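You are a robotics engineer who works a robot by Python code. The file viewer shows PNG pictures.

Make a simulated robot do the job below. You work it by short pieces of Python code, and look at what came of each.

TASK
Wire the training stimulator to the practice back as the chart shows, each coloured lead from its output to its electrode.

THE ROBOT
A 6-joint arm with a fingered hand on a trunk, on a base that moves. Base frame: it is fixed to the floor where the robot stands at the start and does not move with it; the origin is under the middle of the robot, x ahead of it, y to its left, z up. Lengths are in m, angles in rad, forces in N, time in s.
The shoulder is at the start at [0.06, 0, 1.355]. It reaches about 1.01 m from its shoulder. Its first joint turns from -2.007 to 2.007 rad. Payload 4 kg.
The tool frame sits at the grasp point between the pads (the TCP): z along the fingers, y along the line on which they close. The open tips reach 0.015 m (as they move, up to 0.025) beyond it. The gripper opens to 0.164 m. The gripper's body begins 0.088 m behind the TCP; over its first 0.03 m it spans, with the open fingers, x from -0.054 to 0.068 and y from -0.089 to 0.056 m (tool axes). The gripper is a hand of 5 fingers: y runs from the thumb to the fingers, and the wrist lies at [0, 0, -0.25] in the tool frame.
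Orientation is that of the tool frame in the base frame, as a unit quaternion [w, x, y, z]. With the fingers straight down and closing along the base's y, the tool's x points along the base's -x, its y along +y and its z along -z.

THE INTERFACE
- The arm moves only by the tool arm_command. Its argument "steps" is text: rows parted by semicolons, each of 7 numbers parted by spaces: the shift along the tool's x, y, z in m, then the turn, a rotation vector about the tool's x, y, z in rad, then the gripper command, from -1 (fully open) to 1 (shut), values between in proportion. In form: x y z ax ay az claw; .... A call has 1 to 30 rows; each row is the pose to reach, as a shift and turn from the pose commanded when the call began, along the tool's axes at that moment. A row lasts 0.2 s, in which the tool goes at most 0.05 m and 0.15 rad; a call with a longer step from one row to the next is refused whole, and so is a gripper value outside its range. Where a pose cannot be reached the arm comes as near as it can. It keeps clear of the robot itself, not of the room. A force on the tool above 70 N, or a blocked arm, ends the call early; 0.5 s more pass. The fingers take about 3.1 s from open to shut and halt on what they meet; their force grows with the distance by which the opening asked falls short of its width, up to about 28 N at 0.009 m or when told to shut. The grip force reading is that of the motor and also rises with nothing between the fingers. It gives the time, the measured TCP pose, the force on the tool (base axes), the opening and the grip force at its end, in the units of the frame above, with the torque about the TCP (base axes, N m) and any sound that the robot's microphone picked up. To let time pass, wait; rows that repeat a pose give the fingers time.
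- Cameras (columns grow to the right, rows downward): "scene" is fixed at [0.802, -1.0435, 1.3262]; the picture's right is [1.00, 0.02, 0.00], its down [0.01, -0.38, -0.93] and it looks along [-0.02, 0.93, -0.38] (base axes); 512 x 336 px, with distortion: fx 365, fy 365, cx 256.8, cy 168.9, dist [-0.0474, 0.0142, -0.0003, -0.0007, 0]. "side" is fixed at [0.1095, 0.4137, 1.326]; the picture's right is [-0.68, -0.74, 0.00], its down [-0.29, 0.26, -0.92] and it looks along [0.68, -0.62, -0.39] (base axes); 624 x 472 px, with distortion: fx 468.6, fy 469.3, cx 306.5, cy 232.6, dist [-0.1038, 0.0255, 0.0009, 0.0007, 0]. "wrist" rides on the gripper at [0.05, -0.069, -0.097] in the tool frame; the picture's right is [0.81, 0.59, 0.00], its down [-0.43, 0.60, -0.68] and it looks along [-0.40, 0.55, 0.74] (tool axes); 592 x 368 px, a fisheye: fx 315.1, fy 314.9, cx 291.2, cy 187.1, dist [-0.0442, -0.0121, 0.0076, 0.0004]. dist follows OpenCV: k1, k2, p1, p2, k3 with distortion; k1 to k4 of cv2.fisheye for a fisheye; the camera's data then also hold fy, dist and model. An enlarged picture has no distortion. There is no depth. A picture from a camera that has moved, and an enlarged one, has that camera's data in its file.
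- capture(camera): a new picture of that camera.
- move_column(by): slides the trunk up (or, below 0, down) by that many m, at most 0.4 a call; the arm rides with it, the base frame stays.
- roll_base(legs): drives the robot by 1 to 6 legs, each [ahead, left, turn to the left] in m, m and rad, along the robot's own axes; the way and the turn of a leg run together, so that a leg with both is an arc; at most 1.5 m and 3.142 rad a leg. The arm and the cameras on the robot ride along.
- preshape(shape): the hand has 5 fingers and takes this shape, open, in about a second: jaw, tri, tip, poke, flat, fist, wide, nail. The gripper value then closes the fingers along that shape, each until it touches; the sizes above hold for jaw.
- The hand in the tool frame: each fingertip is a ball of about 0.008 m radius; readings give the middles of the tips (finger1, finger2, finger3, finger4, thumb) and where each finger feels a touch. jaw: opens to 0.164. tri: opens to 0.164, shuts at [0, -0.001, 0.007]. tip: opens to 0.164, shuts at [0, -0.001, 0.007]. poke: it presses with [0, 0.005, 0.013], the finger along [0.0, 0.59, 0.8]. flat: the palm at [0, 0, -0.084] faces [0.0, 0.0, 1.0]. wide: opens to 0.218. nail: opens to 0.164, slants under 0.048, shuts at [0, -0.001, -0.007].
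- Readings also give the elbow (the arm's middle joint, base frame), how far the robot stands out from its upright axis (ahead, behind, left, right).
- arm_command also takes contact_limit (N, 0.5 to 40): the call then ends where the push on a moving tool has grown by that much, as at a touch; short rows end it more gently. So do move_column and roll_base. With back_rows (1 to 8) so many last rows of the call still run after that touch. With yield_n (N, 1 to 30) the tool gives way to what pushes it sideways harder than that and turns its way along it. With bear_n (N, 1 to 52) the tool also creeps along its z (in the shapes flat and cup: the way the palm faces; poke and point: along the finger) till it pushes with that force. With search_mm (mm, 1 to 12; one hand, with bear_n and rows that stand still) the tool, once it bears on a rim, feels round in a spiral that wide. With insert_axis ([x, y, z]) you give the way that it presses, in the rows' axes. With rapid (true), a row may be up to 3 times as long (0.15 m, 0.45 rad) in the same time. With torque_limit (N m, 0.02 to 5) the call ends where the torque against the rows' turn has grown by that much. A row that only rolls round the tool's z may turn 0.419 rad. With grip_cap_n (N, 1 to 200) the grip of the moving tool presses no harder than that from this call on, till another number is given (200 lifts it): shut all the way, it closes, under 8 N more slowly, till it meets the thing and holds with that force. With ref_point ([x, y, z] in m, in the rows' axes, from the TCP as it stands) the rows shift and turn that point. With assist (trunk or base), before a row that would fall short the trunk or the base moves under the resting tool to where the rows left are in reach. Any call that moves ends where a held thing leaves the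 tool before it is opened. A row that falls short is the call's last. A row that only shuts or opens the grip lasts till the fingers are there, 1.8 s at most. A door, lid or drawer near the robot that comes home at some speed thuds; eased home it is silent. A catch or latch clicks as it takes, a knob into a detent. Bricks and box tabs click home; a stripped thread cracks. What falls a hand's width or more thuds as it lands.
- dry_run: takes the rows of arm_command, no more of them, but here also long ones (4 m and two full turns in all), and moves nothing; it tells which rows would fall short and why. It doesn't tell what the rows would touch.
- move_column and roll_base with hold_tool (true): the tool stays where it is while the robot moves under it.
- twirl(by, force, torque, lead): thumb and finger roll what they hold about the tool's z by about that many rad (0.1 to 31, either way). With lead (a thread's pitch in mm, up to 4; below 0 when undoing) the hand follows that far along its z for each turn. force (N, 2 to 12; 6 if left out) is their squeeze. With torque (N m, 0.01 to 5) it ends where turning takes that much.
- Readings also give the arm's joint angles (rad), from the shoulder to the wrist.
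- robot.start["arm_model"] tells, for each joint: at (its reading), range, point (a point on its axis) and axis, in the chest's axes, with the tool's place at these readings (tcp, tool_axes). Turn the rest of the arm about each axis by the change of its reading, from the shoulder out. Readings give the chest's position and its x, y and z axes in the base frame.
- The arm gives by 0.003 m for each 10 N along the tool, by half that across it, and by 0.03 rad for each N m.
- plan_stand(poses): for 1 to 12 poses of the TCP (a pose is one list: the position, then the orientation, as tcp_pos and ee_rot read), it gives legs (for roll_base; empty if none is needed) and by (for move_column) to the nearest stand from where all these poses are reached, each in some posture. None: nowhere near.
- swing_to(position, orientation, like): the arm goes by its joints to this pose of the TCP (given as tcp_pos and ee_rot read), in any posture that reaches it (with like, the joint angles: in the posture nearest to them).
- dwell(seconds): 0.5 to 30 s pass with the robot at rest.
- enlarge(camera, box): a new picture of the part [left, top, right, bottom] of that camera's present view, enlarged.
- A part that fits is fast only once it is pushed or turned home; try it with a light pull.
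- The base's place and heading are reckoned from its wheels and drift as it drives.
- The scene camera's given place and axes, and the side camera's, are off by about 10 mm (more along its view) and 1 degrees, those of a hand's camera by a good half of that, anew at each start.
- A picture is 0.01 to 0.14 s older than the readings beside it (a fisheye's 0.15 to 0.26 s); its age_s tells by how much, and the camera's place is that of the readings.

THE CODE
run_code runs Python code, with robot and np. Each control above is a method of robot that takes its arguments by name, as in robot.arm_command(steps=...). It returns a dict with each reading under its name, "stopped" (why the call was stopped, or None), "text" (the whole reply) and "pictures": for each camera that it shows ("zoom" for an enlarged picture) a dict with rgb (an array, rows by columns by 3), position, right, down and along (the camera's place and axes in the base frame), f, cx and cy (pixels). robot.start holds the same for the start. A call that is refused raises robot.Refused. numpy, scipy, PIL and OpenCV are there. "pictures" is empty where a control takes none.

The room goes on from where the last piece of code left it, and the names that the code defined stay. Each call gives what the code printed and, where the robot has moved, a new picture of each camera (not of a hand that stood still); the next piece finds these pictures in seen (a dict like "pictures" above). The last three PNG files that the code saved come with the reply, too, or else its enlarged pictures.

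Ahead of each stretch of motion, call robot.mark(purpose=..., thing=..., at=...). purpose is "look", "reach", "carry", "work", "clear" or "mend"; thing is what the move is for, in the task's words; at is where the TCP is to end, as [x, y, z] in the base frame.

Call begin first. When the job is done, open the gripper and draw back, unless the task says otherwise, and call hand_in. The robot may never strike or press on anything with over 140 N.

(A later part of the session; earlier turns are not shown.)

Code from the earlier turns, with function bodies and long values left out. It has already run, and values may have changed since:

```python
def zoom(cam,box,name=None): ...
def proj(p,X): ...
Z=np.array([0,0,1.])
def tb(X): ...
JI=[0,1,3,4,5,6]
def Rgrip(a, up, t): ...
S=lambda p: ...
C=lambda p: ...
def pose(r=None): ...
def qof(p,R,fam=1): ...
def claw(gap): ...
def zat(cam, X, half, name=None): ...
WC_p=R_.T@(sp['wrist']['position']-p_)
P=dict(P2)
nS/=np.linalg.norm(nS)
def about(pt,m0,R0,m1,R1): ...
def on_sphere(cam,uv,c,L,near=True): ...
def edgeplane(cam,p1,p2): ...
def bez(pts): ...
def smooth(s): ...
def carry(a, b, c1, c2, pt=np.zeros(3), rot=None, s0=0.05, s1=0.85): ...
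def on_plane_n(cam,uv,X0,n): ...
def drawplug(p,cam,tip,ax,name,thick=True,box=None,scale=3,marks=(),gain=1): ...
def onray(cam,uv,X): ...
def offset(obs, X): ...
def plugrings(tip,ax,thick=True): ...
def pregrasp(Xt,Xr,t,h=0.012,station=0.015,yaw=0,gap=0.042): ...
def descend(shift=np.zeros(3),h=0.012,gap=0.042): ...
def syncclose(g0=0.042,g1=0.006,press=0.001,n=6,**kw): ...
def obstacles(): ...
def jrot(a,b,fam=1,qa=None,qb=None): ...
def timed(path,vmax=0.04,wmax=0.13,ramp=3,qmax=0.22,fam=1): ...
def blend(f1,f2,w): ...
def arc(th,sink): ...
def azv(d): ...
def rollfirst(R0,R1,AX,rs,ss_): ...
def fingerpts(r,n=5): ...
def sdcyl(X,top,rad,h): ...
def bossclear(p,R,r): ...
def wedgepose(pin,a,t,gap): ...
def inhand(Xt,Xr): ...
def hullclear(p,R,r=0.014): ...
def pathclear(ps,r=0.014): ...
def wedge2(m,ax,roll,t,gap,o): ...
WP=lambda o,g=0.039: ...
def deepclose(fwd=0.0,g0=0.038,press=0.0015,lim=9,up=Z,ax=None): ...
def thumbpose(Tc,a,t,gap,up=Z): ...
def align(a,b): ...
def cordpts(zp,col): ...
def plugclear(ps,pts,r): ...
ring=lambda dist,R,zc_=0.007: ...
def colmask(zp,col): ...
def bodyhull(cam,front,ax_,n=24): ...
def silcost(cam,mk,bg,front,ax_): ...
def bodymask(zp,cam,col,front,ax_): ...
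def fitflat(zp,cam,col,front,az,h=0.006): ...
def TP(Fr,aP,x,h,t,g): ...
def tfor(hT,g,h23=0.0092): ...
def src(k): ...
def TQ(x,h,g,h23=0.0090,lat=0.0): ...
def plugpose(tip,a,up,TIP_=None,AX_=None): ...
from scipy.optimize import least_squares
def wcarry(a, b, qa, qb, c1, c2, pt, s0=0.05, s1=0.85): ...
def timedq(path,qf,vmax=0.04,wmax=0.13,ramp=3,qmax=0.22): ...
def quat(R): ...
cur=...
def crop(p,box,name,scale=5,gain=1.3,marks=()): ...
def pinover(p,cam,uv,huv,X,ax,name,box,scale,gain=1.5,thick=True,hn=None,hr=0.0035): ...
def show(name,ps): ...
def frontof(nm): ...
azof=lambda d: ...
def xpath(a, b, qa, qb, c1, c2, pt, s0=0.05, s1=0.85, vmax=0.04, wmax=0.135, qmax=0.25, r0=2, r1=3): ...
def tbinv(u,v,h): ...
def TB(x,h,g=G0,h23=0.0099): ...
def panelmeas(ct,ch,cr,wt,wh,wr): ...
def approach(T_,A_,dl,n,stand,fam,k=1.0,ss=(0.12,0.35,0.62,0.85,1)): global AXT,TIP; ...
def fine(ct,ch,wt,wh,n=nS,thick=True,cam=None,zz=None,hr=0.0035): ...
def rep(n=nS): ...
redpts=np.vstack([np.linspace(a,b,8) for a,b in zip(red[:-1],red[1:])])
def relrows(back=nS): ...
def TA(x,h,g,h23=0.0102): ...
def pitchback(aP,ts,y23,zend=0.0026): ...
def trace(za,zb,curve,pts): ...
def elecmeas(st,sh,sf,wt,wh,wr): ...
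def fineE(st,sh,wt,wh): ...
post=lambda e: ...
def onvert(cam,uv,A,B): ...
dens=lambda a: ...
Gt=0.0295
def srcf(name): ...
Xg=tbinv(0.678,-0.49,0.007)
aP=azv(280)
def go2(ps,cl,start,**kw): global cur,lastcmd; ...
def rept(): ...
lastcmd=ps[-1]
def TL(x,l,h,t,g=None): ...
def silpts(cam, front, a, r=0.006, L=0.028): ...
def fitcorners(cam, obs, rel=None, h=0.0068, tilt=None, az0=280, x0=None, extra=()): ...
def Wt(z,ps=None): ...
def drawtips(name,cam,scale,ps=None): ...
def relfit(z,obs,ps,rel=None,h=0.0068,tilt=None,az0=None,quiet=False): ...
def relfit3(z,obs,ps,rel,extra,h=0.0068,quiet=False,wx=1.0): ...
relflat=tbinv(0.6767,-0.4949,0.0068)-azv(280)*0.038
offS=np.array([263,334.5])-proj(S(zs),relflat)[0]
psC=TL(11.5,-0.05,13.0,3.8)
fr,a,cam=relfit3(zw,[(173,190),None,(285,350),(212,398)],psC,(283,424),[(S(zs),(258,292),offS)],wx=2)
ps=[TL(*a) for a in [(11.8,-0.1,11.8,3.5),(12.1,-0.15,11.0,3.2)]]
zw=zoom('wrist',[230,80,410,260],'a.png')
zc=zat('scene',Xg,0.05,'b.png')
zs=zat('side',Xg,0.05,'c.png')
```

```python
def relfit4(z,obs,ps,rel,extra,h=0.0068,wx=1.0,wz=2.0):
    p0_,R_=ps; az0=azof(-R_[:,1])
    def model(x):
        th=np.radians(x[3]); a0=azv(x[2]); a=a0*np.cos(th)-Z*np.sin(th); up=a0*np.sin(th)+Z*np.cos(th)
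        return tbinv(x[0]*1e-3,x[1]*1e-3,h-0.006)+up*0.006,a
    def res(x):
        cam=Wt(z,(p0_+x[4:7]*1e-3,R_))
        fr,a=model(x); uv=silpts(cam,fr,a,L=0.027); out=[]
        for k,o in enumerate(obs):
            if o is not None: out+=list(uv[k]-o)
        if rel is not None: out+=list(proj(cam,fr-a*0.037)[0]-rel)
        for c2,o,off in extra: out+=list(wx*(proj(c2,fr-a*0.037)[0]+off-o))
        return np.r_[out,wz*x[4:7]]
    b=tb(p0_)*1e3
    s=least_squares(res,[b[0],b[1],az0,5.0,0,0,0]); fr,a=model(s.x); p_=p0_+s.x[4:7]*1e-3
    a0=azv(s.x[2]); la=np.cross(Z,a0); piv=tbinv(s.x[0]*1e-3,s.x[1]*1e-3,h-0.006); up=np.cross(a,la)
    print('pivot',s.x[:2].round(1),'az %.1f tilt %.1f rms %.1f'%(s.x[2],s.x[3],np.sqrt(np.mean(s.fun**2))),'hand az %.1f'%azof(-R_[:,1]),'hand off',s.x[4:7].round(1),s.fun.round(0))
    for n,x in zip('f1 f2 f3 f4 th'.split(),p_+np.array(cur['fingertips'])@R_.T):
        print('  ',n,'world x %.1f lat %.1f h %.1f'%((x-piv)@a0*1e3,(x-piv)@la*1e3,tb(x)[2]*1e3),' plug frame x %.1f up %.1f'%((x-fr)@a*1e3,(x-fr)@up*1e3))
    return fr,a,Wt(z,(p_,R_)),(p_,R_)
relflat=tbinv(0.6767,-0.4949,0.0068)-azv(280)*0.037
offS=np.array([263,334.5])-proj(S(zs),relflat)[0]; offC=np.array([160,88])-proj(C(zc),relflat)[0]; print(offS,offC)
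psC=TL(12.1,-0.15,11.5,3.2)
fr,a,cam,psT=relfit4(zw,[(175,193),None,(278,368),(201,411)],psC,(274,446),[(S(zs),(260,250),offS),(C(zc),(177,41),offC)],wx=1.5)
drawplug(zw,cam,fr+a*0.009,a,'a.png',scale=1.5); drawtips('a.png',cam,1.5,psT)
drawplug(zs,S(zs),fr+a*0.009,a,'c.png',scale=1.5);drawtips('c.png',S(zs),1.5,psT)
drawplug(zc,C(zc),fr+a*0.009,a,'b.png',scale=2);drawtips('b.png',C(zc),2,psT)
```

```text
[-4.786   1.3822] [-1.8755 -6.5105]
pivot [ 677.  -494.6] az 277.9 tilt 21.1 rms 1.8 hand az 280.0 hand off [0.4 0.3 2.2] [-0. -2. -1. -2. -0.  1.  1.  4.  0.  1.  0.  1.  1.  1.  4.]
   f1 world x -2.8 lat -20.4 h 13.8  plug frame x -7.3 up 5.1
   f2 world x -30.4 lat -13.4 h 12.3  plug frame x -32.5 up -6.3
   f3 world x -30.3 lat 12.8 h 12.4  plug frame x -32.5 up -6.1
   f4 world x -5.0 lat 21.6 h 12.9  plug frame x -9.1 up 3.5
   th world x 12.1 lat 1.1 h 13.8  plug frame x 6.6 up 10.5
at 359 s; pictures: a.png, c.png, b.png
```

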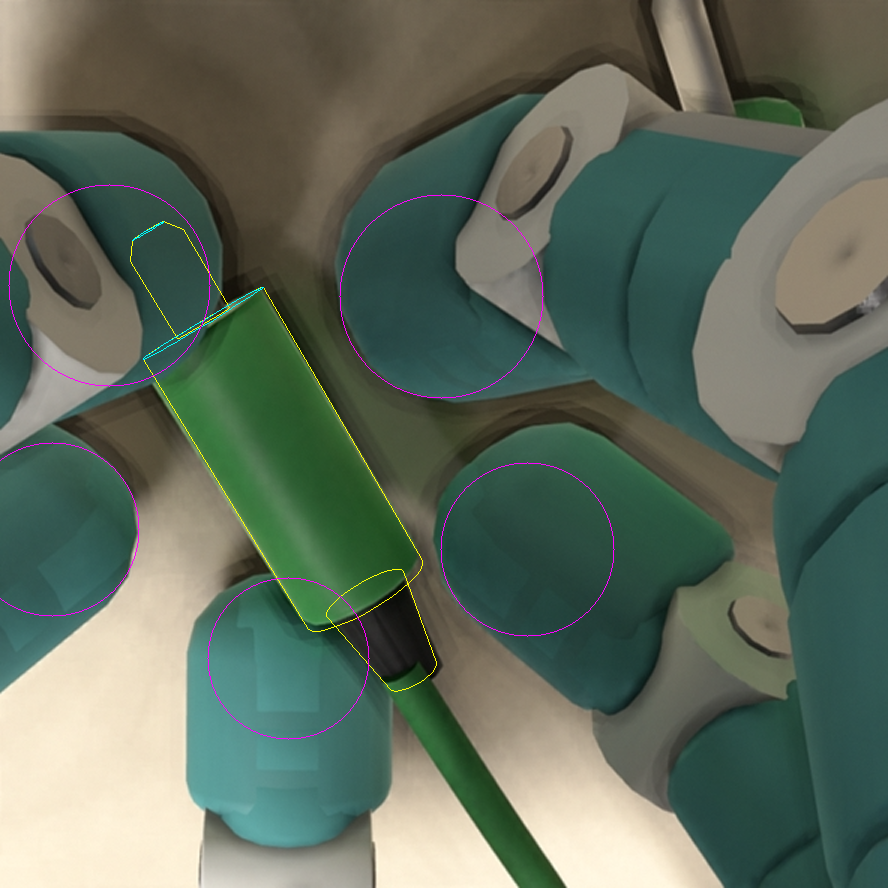

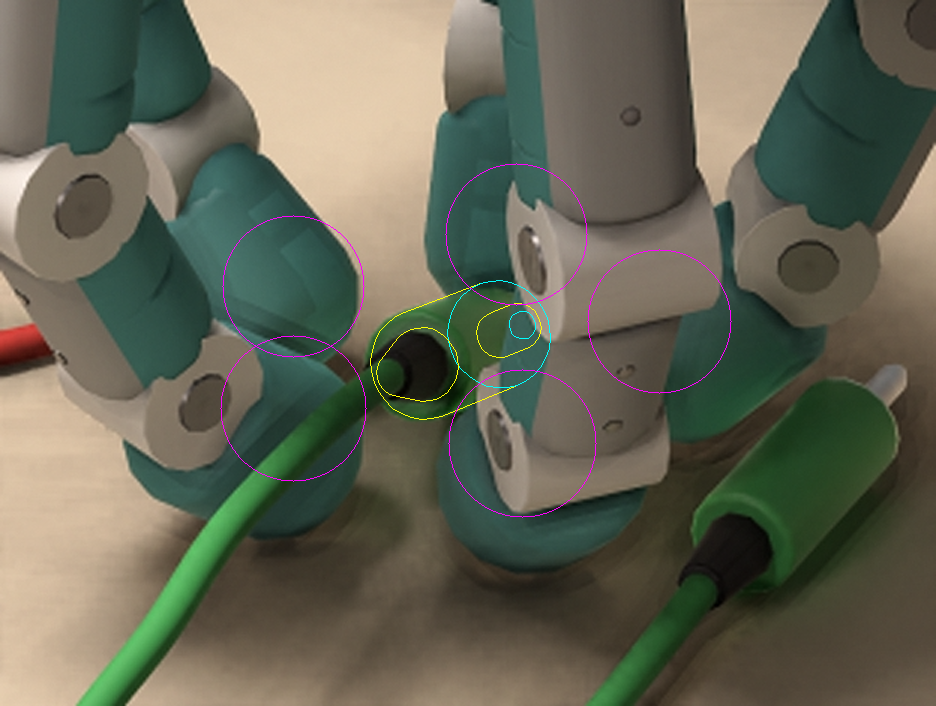

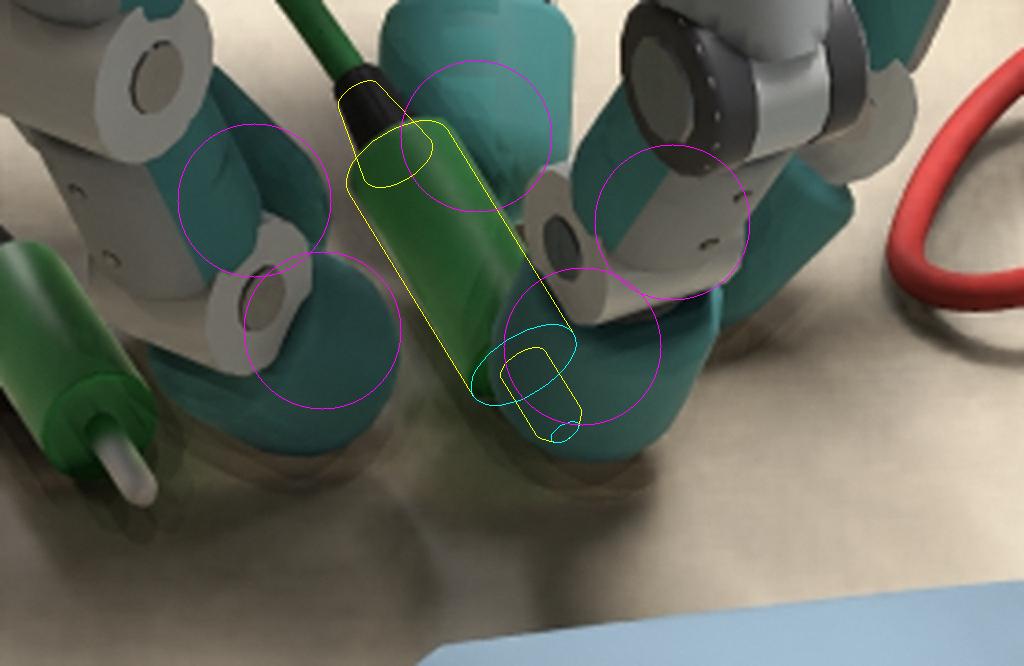

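```python
G3=0.026
ps=[TL(12.4,-0.35,11.0,3.5,G3),TL(12.6,-0.35,11.0,3.5,G3)]
go2(ps,claw(G3),lastcmd); print(cur['fingertips']); rept()
zw=zoom('wrist',[230,80,410,260],'a.png'); zc=zat('scene',Xg,0.05,'b.png'); zs=zat('side',Xg,0.05,'c.png')
```

```text
stop None F [ 0.9 -0.7  1.2] gap 0.0299 grip 0.7 ['touch: [-, -, -, -, [0.0004, -0.0177, 0.0118]]']
[[0.0198, -0.008, 0.006], [0.0115, 0.0172, 0.0054], [-0.0135, 0.0179, 0.0055], [-0.0207, -0.0061, 0.0059], [0.0003, -0.0216, 0.0058]]
F along 1.1 lat 0.4 z 1.2
f1 x -0.2 lat -19.9 h 12.3 | f2 x -25.4 lat -11.6 h 11.5 | f3 x -26.2 lat 13.4 h 11.4 | f4 x -2.2 lat 20.6 h 12.4 | th x 13.3 lat -0.3 h 13.3 |
at 360 s; pictures: scene, wrist, side, a.png, b.png, c.png
```

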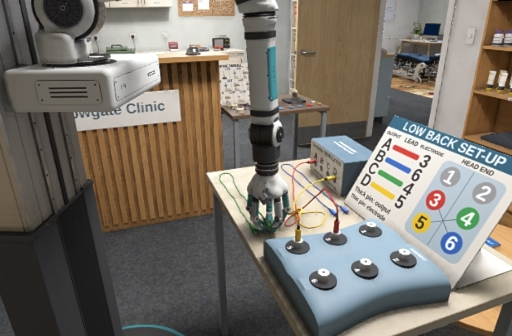

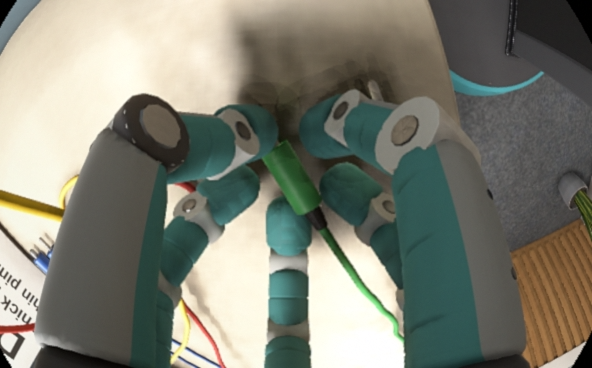

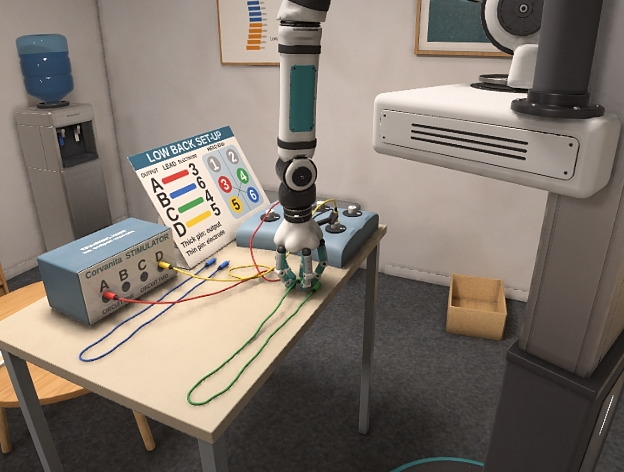

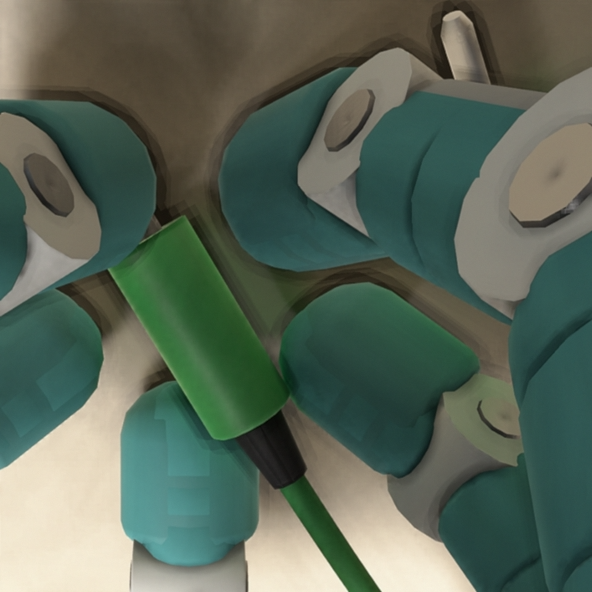

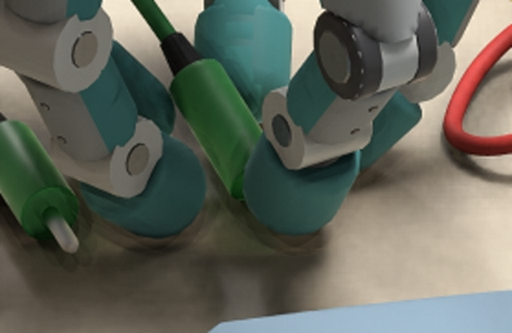

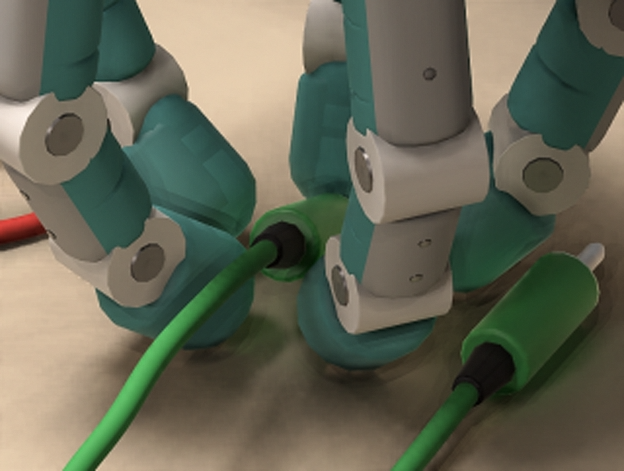

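```python
psC=TL(12.6,-0.35,11.5,3.5,G3)
fr,a,cam,psT=relfit4(zw,[(187,215),None,(290,393),(213,435)],psC,(289,482),[(S(zs),(267,252),offS),(C(zc),(171,41),offC)],wx=1.5,wz=1.5)
drawplug(zw,cam,fr+a*0.009,a,'a.png',scale=1.5); drawtips('a.png',cam,1.5,psT)
print(srcf('pitchback'))
import linecache
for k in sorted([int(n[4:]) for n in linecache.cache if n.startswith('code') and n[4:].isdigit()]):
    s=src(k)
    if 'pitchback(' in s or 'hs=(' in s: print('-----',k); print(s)
```

```text
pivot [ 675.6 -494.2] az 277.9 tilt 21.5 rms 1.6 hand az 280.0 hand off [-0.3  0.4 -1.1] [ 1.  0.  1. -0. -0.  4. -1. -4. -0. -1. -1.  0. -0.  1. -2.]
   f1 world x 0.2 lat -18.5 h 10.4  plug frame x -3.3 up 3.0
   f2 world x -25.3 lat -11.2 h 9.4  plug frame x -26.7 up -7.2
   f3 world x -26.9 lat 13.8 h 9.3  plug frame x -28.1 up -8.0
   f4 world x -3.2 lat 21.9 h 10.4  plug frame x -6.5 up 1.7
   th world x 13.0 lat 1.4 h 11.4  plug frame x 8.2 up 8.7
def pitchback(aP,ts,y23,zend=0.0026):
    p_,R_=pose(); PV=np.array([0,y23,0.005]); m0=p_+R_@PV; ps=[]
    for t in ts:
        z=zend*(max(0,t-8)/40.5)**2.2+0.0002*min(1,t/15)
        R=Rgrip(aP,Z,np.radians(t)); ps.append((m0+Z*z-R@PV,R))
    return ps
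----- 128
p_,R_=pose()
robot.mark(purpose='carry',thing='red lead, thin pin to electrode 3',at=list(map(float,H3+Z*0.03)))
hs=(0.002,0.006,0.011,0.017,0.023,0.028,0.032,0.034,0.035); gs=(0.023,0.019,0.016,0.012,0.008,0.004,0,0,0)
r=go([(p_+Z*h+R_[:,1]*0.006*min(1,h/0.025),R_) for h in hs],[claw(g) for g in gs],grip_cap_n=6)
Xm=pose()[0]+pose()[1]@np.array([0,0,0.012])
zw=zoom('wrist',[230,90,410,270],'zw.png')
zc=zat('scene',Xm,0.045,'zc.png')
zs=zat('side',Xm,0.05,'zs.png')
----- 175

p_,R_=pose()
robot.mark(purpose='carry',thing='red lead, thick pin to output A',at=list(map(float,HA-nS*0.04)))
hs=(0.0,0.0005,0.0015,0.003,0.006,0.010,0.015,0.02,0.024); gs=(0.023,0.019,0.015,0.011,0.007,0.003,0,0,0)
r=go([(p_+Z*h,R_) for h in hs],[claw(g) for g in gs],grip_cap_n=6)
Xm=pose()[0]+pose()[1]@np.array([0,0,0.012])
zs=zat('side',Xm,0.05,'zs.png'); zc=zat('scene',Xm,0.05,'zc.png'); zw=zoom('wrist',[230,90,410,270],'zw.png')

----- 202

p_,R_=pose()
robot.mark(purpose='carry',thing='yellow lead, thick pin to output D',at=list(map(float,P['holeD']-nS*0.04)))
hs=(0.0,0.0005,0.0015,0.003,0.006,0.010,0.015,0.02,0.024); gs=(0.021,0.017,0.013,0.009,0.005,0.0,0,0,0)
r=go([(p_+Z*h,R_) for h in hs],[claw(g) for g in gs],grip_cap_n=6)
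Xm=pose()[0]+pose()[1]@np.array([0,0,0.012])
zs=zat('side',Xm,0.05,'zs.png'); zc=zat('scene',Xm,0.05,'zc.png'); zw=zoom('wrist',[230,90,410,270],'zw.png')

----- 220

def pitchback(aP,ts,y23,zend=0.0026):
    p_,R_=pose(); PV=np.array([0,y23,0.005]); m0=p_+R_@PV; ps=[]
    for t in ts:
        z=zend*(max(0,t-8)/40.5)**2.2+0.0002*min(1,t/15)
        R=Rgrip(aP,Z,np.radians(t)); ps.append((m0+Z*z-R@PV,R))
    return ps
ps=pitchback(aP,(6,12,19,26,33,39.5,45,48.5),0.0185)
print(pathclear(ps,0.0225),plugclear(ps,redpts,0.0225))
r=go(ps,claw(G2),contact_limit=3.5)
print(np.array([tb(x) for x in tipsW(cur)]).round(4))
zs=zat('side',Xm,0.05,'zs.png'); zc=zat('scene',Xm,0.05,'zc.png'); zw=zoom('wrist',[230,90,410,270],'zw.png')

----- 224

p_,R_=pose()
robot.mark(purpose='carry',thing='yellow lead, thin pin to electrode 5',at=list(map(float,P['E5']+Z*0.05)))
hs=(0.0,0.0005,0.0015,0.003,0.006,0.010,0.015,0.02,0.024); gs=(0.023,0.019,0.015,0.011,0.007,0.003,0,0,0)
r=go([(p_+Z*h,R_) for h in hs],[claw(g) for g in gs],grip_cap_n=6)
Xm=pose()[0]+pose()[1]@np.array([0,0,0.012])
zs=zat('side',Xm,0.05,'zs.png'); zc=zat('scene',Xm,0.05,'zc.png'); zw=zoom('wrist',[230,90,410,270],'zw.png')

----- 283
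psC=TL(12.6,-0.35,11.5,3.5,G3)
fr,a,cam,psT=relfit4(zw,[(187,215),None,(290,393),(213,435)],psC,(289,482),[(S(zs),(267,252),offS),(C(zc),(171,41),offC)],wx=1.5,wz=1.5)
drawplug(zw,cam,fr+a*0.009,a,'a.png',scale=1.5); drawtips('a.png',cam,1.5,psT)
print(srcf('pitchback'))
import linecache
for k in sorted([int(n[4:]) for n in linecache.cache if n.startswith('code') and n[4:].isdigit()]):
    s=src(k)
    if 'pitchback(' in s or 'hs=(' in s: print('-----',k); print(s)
at 360 s; pictures: a.png
```

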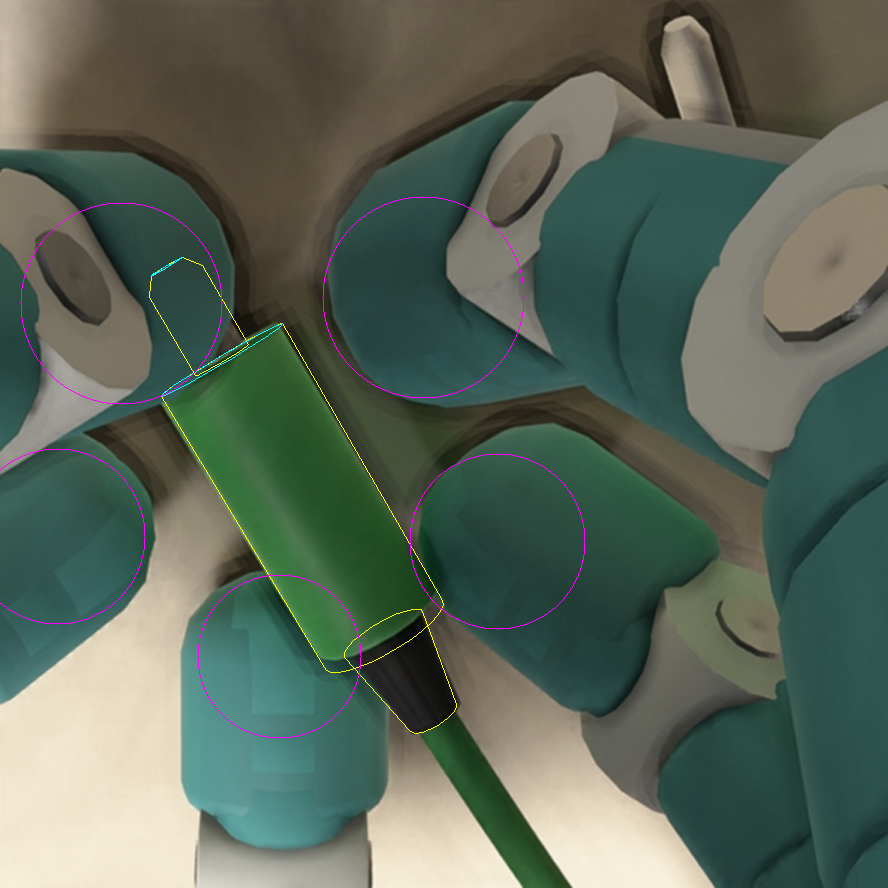

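```python
def pitchback2(start,aP,ts,y23,adv=0.0012,zend=0.0026):
    p_,R_=start; PV=np.array([0,y23,0.005]); m0=p_+R_@PV; ps=[]
    for i,t in enumerate(ts):
        z=zend*(max(0,t-8)/40.5)**2.2+0.0003*min(1,t/6)
        R=Rgrip(aP,Z,np.radians(t)); ps.append((m0+Z*z+aP*adv*min(1,(i+1)/2)-R@PV,R))
    return ps
ps=pitchback2(lastcmd,aP,(4.5,7,12,19,26,33,39.5,45,48.5),0.018)
for p,R in ps: print(qof(p,R,1)[JI].round(2))
print(pathclear(ps,0.0225),plugclear(ps,redpts,0.0225))
print(srcf('plugclear')); print(srcf('pathclear')); print(srcf('hullclear'))
```

```text
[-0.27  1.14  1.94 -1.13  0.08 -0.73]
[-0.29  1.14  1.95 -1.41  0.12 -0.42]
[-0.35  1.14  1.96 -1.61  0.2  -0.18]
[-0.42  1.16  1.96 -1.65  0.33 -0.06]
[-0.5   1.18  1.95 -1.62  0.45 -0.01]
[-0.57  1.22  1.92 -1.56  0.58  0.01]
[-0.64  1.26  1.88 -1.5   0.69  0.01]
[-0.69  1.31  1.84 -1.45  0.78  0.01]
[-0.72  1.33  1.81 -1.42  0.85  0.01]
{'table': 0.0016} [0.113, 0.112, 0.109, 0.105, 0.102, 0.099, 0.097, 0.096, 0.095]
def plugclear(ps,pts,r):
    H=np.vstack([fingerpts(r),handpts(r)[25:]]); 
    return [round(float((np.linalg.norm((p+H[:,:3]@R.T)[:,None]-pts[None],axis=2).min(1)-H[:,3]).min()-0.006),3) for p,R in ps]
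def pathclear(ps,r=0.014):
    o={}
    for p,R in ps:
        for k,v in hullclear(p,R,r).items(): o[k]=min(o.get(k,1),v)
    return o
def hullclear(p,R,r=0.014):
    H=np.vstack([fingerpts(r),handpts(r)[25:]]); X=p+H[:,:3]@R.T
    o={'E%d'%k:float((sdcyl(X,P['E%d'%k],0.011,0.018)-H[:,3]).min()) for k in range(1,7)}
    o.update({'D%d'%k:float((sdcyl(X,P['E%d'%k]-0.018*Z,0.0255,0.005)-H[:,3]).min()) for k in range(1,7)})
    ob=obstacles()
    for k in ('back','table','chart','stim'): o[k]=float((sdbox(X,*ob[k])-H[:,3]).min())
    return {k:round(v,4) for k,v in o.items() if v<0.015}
at 360 s; pictures: none, as the robot has not moved
```

```python
robot.mark(purpose='reach',thing='green lead thick plug',at=[float(x) for x in ps[-1][0]])
go2(ps,claw(G3),lastcmd,contact_limit=5); print(cur['fingertips']); rept()
zw=zoom('wrist',[230,90,410,270],'a.png'); zc=zat('scene',Xg,0.05,'b.png'); zs=zat('side',Xg,0.05,'c.png')
```

```text
stop stopped in row 7: the held thing left the tool; the commanded pose is now the measured one F [-0.2 -0.2 -1.5] gap 0.026 grip 0.0 []
[[0.0192, -0.0058, 0.0058], [0.0127, 0.0176, 0.006], [-0.0128, 0.0168, 0.0071], [-0.0207, -0.0061, 0.0059], [-0.0002, -0.021, 0.007]]
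F along 0.1 lat -0.3 z -1.5
f1 x -3.5 lat -20.8 h 21.1 | f2 x -24.8 lat -14.2 h 11.4 | f3 x -23.6 lat 11.3 h 10.8 | f4 x -3.2 lat 19.1 h 21.3 | th x 10.9 lat -1.4 h 26.3 |
at 362 s; pictures: scene, wrist, side, a.png, b.png, c.png
```

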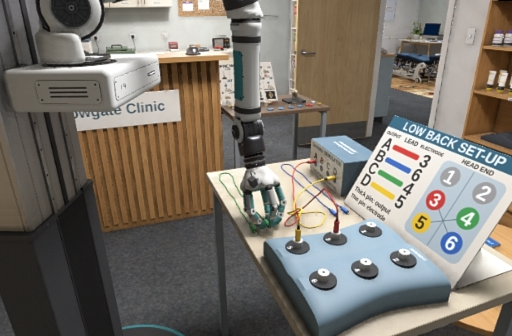

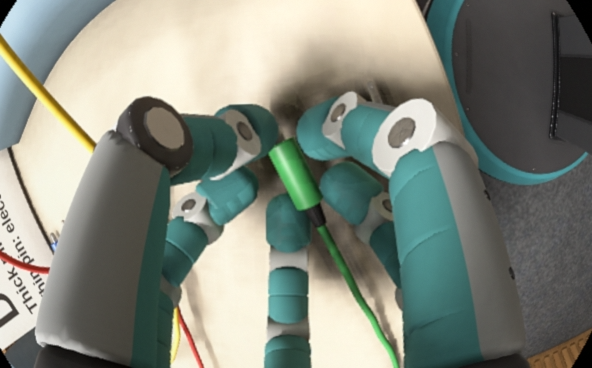

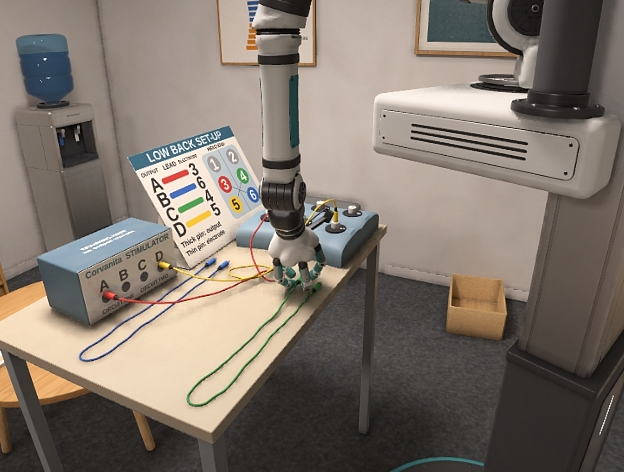

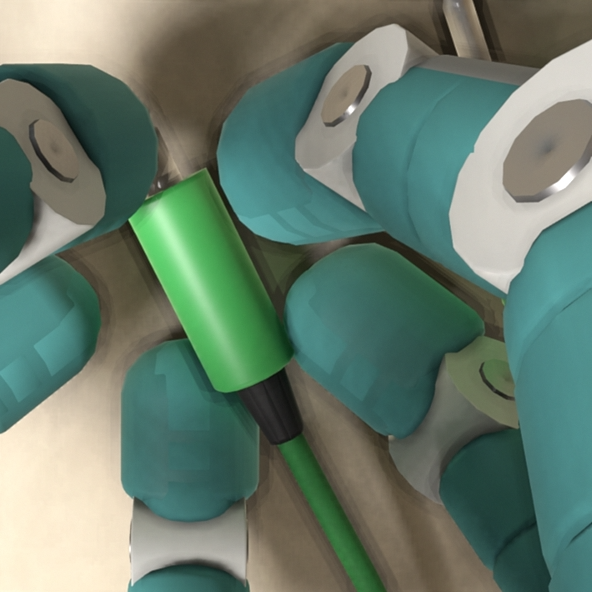

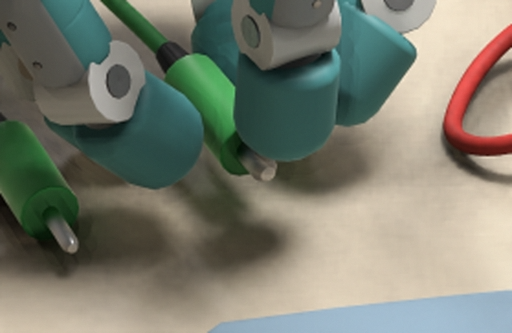

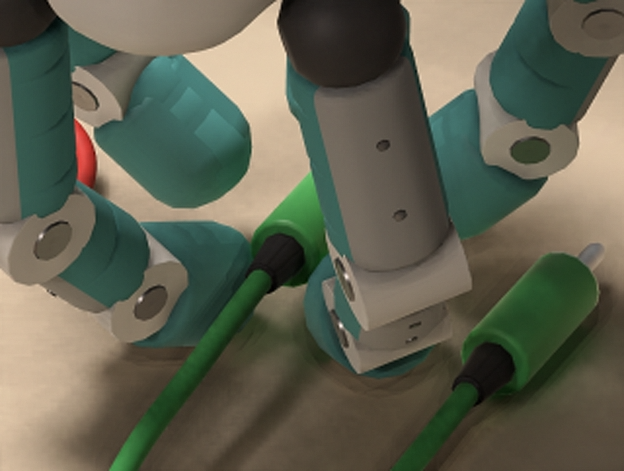

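```python
p_,R_=pose(); tnow=np.degrees(np.arcsin(-R_[2,1])); tnow=abs(tnow); print(tnow)
base=TL(12.6,-0.35,11.0,3.5,G3)
nom=pitchback2(base,aP,(4.5,7,tnow),0.018)[-1]
print('reading - nominal',(p_-nom[0]).round(4), 'seen cam', (np.array(seen['wrist']['position'])-(nom[0]+nom[1]@WC_p)).round(4))
ps=pitchback2(base,aP,(4.5,7,tnow+4,tnow+10,tnow+16,45,48.5),0.018)[2:]
go2(ps,claw(G3),nom,contact_limit=5); print(cur['fingertips']); rept()
zw=zoom('wrist',[230,90,410,270],'a.png'); zc=zat('scene',Xg,0.05,'b.png'); zs=zat('side',Xg,0.05,'c.png')
```

```text
24.07936672667998
reading - nominal [-0.0012 -0.0004  0.0011] seen cam [-0.0017  0.001   0.0014]
stop None F [-0.3  0.5  0.5] gap 0.026 grip 0.0 []
[[0.0194, -0.0068, 0.0061], [0.0127, 0.0176, 0.006], [-0.0128, 0.0168, 0.0071], [-0.0207, -0.0061, 0.0059], [-0.0002, -0.021, 0.007]]
F along -0.6 lat 0.0 z 0.5
f1 x -8.3 lat -20.3 h 31.1 | f2 x -24.5 lat -13.6 h 12.9 | f3 x -23.2 lat 11.9 h 12.7 | f4 x -8.9 lat 19.8 h 30.6 | th x 1.8 lat -0.7 h 41.1 |
at 363 s; pictures: scene, wrist, side, a.png, b.png, c.png
```

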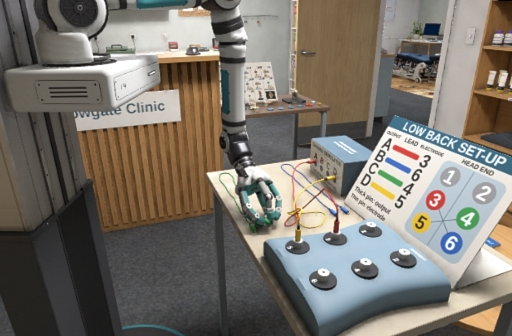

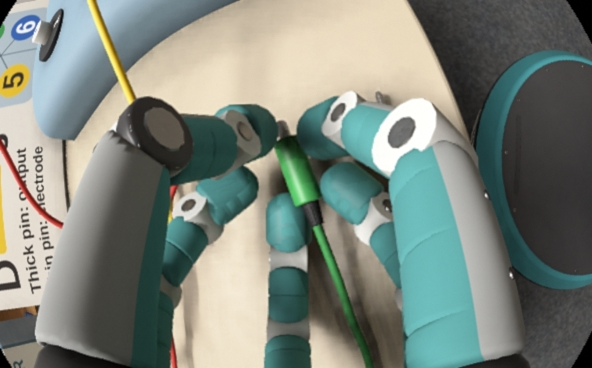

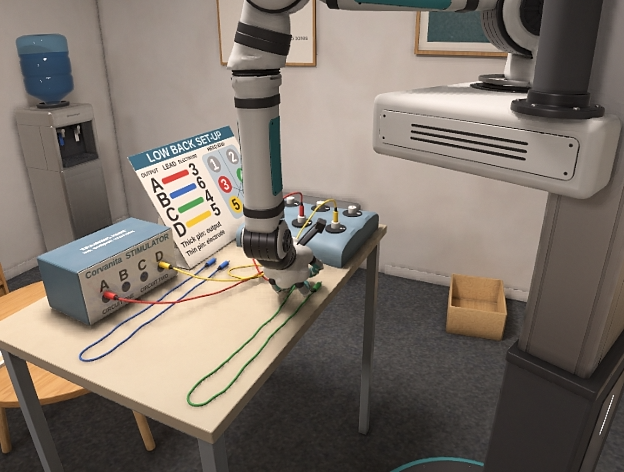

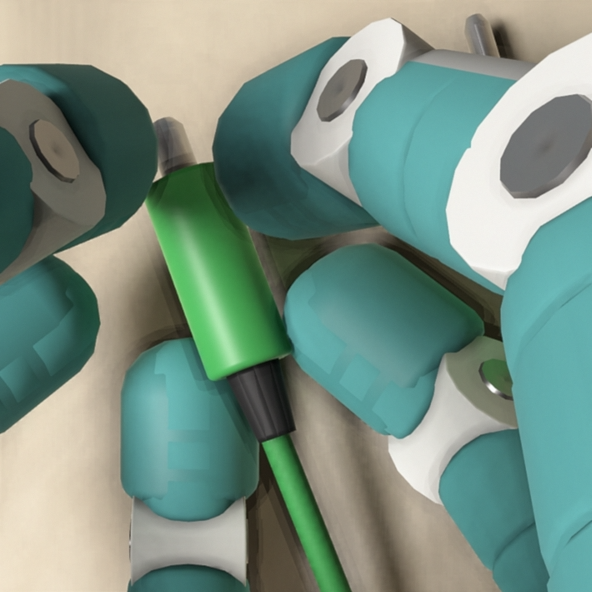

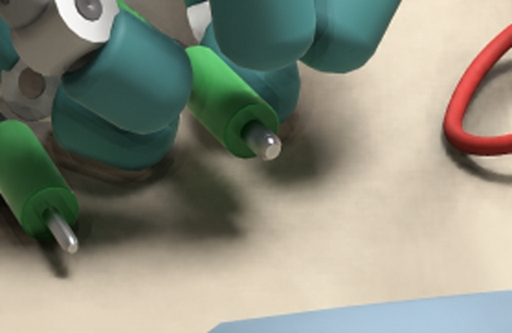

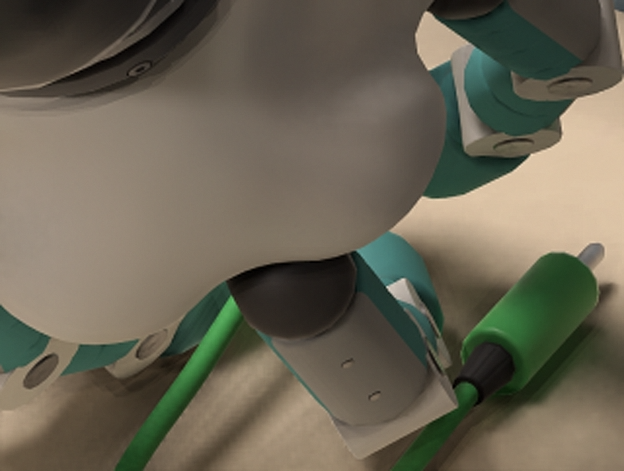

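```python
def handfit(z,obs,tipuv,rel,extra=(),ps=None,x0=None,thick=True,wx=1.0,prior=0.0):
    ps=ps or lastcmd; p_,R_=ps; cam=Wt(z,ps); Lp=0.009 if thick else 0.0135
    def model(x):
        fr=p_+R_@(x[:3]*1e-3); t=np.radians(x[3]); y=np.radians(x[4])
        return fr,R_@np.array([np.sin(y),-np.cos(t)*np.cos(y),np.sin(t)*np.cos(y)])
    def res(x):
        fr,a=model(x); uv=silpts(cam,fr,a,L=0.027); out=[]
        for k,o in enumerate(obs):
            if o is not None: out+=list(uv[k]-o)
        if tipuv is not None: out+=list(proj(cam,fr+a*Lp)[0]-tipuv)
        if rel is not None: out+=list(proj(cam,fr-a*0.037)[0]-rel)
        for c2,s,o in extra: out+=list(wx*(proj(c2,fr+a*s)[0]-o))
        out+=[prior*(x[0]-38*0.6*np.sin(np.radians(x[4])))]
        return np.array(out)
    s=least_squares(res,x0 if x0 is not None else [0,-8,20,45,0]); fr,a=model(s.x)
    print('front',s.x[:3].round(1),'t %.1f yaw %.1f rms %.1f'%(s.x[3],s.x[4],np.sqrt(np.mean(s.fun**2))),s.fun.round(0))
    tip=R_.T@(fr+a*Lp-p_); ax=R_.T@a; print('TIP',tip.round(4),'AX',ax.round(3),'world elev %.1f'%np.degrees(np.arcsin(a[2])))
    d=np.cross([1,0,0],ax); d/=np.linalg.norm(d); d=d if d[2]>0 else -d
    for n,f in zip(('f1','f2','f3','f4','th'),np.array(cur['fingertips'])):
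        v=f-R_.T@(fr-p_); s_=-(v@ax); w=v+s_*ax
        print('  ',n,'behind front %.1f  lateral %.1f  above %.1f  dist %.1f'%(1e3*s_,1e3*w[0],-1e3*(w@d),1e3*np.linalg.norm(w)))
    return tip,ax,fr,a,cam
TIP,AXT,fr,a,cam=handfit(zw,[(221,165),(146,196),(291,350),(208,377)],(166,124),(277,433),[(C(zc),0.009,(270,150)),(C(zc),0.0,(251,131))])
drawplug(zw,cam,fr+a*0.009,a,'a.png',scale=1.5); drawtips('a.png',cam,1.5,lastcmd)
```

```text
front [ 2.5 -4.5 21.7] t 46.4 yaw 4.9 rms 1.6 [ 4.  1. -2. -0.  1. -1.  1.  1. -2. -2. -1.  1.  2.  1.  0. -0.  0.]
TIP [ 0.0033 -0.0107  0.0282] AX [ 0.085 -0.687  0.722] world elev 2.1
   f1 behind front 8.2  lateral 17.6  above 12.4  dist 21.6
   f2 behind front 25.6  lateral 12.4  above -5.2  dist 13.5
   f3 behind front 26.5  lateral -13.0  above -5.3  dist 14.1
   f4 behind front 12.3  lateral -22.1  above 12.1  dist 25.3
   th behind front -0.5  lateral -2.7  above 22.1  dist 22.3
at 363 s; pictures: a.png
```

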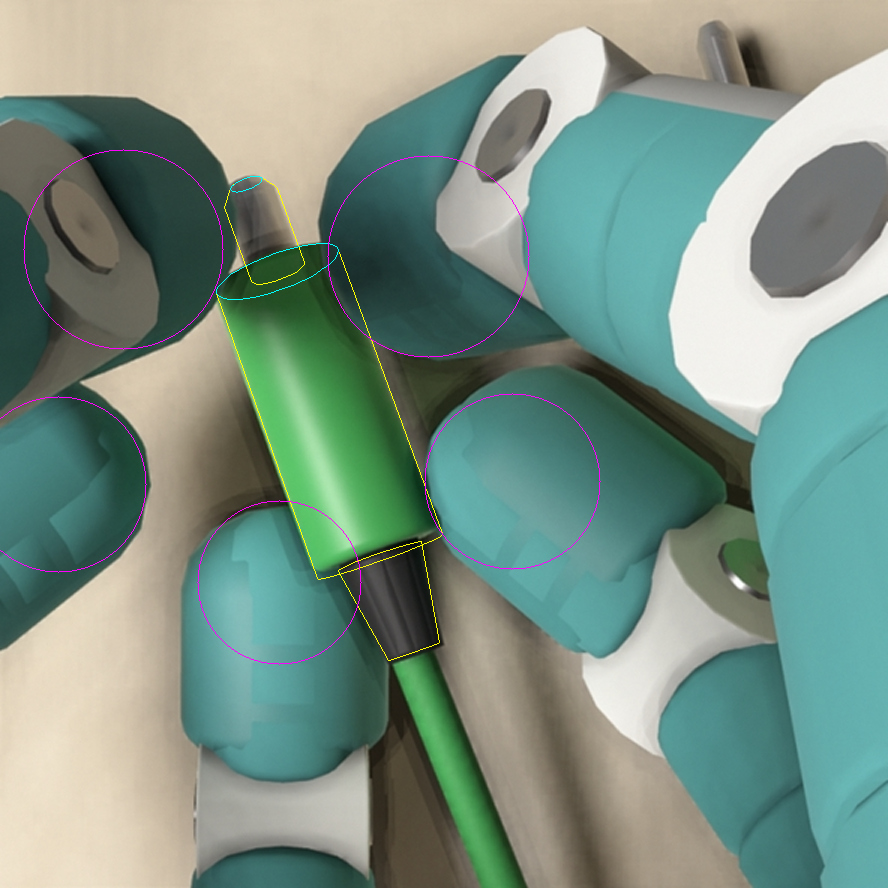

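```python
p_,R_=lastcmd
robot.mark(purpose='carry',thing='green lead, thick pin to output C',at=list(map(float,P['holeC']-nS*0.04)))
hs=(0.0,0.0005,0.0015,0.003,0.006,0.010,0.015,0.02,0.024); gs=(0.0225,0.019,0.015,0.011,0.007,0.003,0,0,0)
go2([(p_+Z*h,R_) for h in hs],[claw(g) for g in gs],lastcmd,grip_cap_n=6); print(cur['fingertips'])
Xm=lastcmd[0]+lastcmd[1]@np.array([0,0,0.012])
zw=zoom('wrist',[230,90,410,270],'a.png'); zc=zat('scene',Xm,0.05,'b.png'); zs=zat('side',Xm,0.05,'c.png')
```

```text
stop None F [-0.7  0.9 -0.8] gap 0.0239 grip 6.1 ['touch: [[0.0062, -0.0012, 0.0047], [0.0066, 0.0085, 0.0016], [-0.0069, 0.0086, 0.0026], -, [0.0001, -0.009, 0.007]]']
[[0.0119, -0.0039, 0.0031], [0.011, 0.0109, 0.0044], [-0.0109, 0.0108, 0.0034], [-0.0121, -0.0039, 0.003], [-0.0002, -0.0139, 0.0036]]
at 366 s; pictures: scene, wrist, side, a.png, b.png, c.png
```

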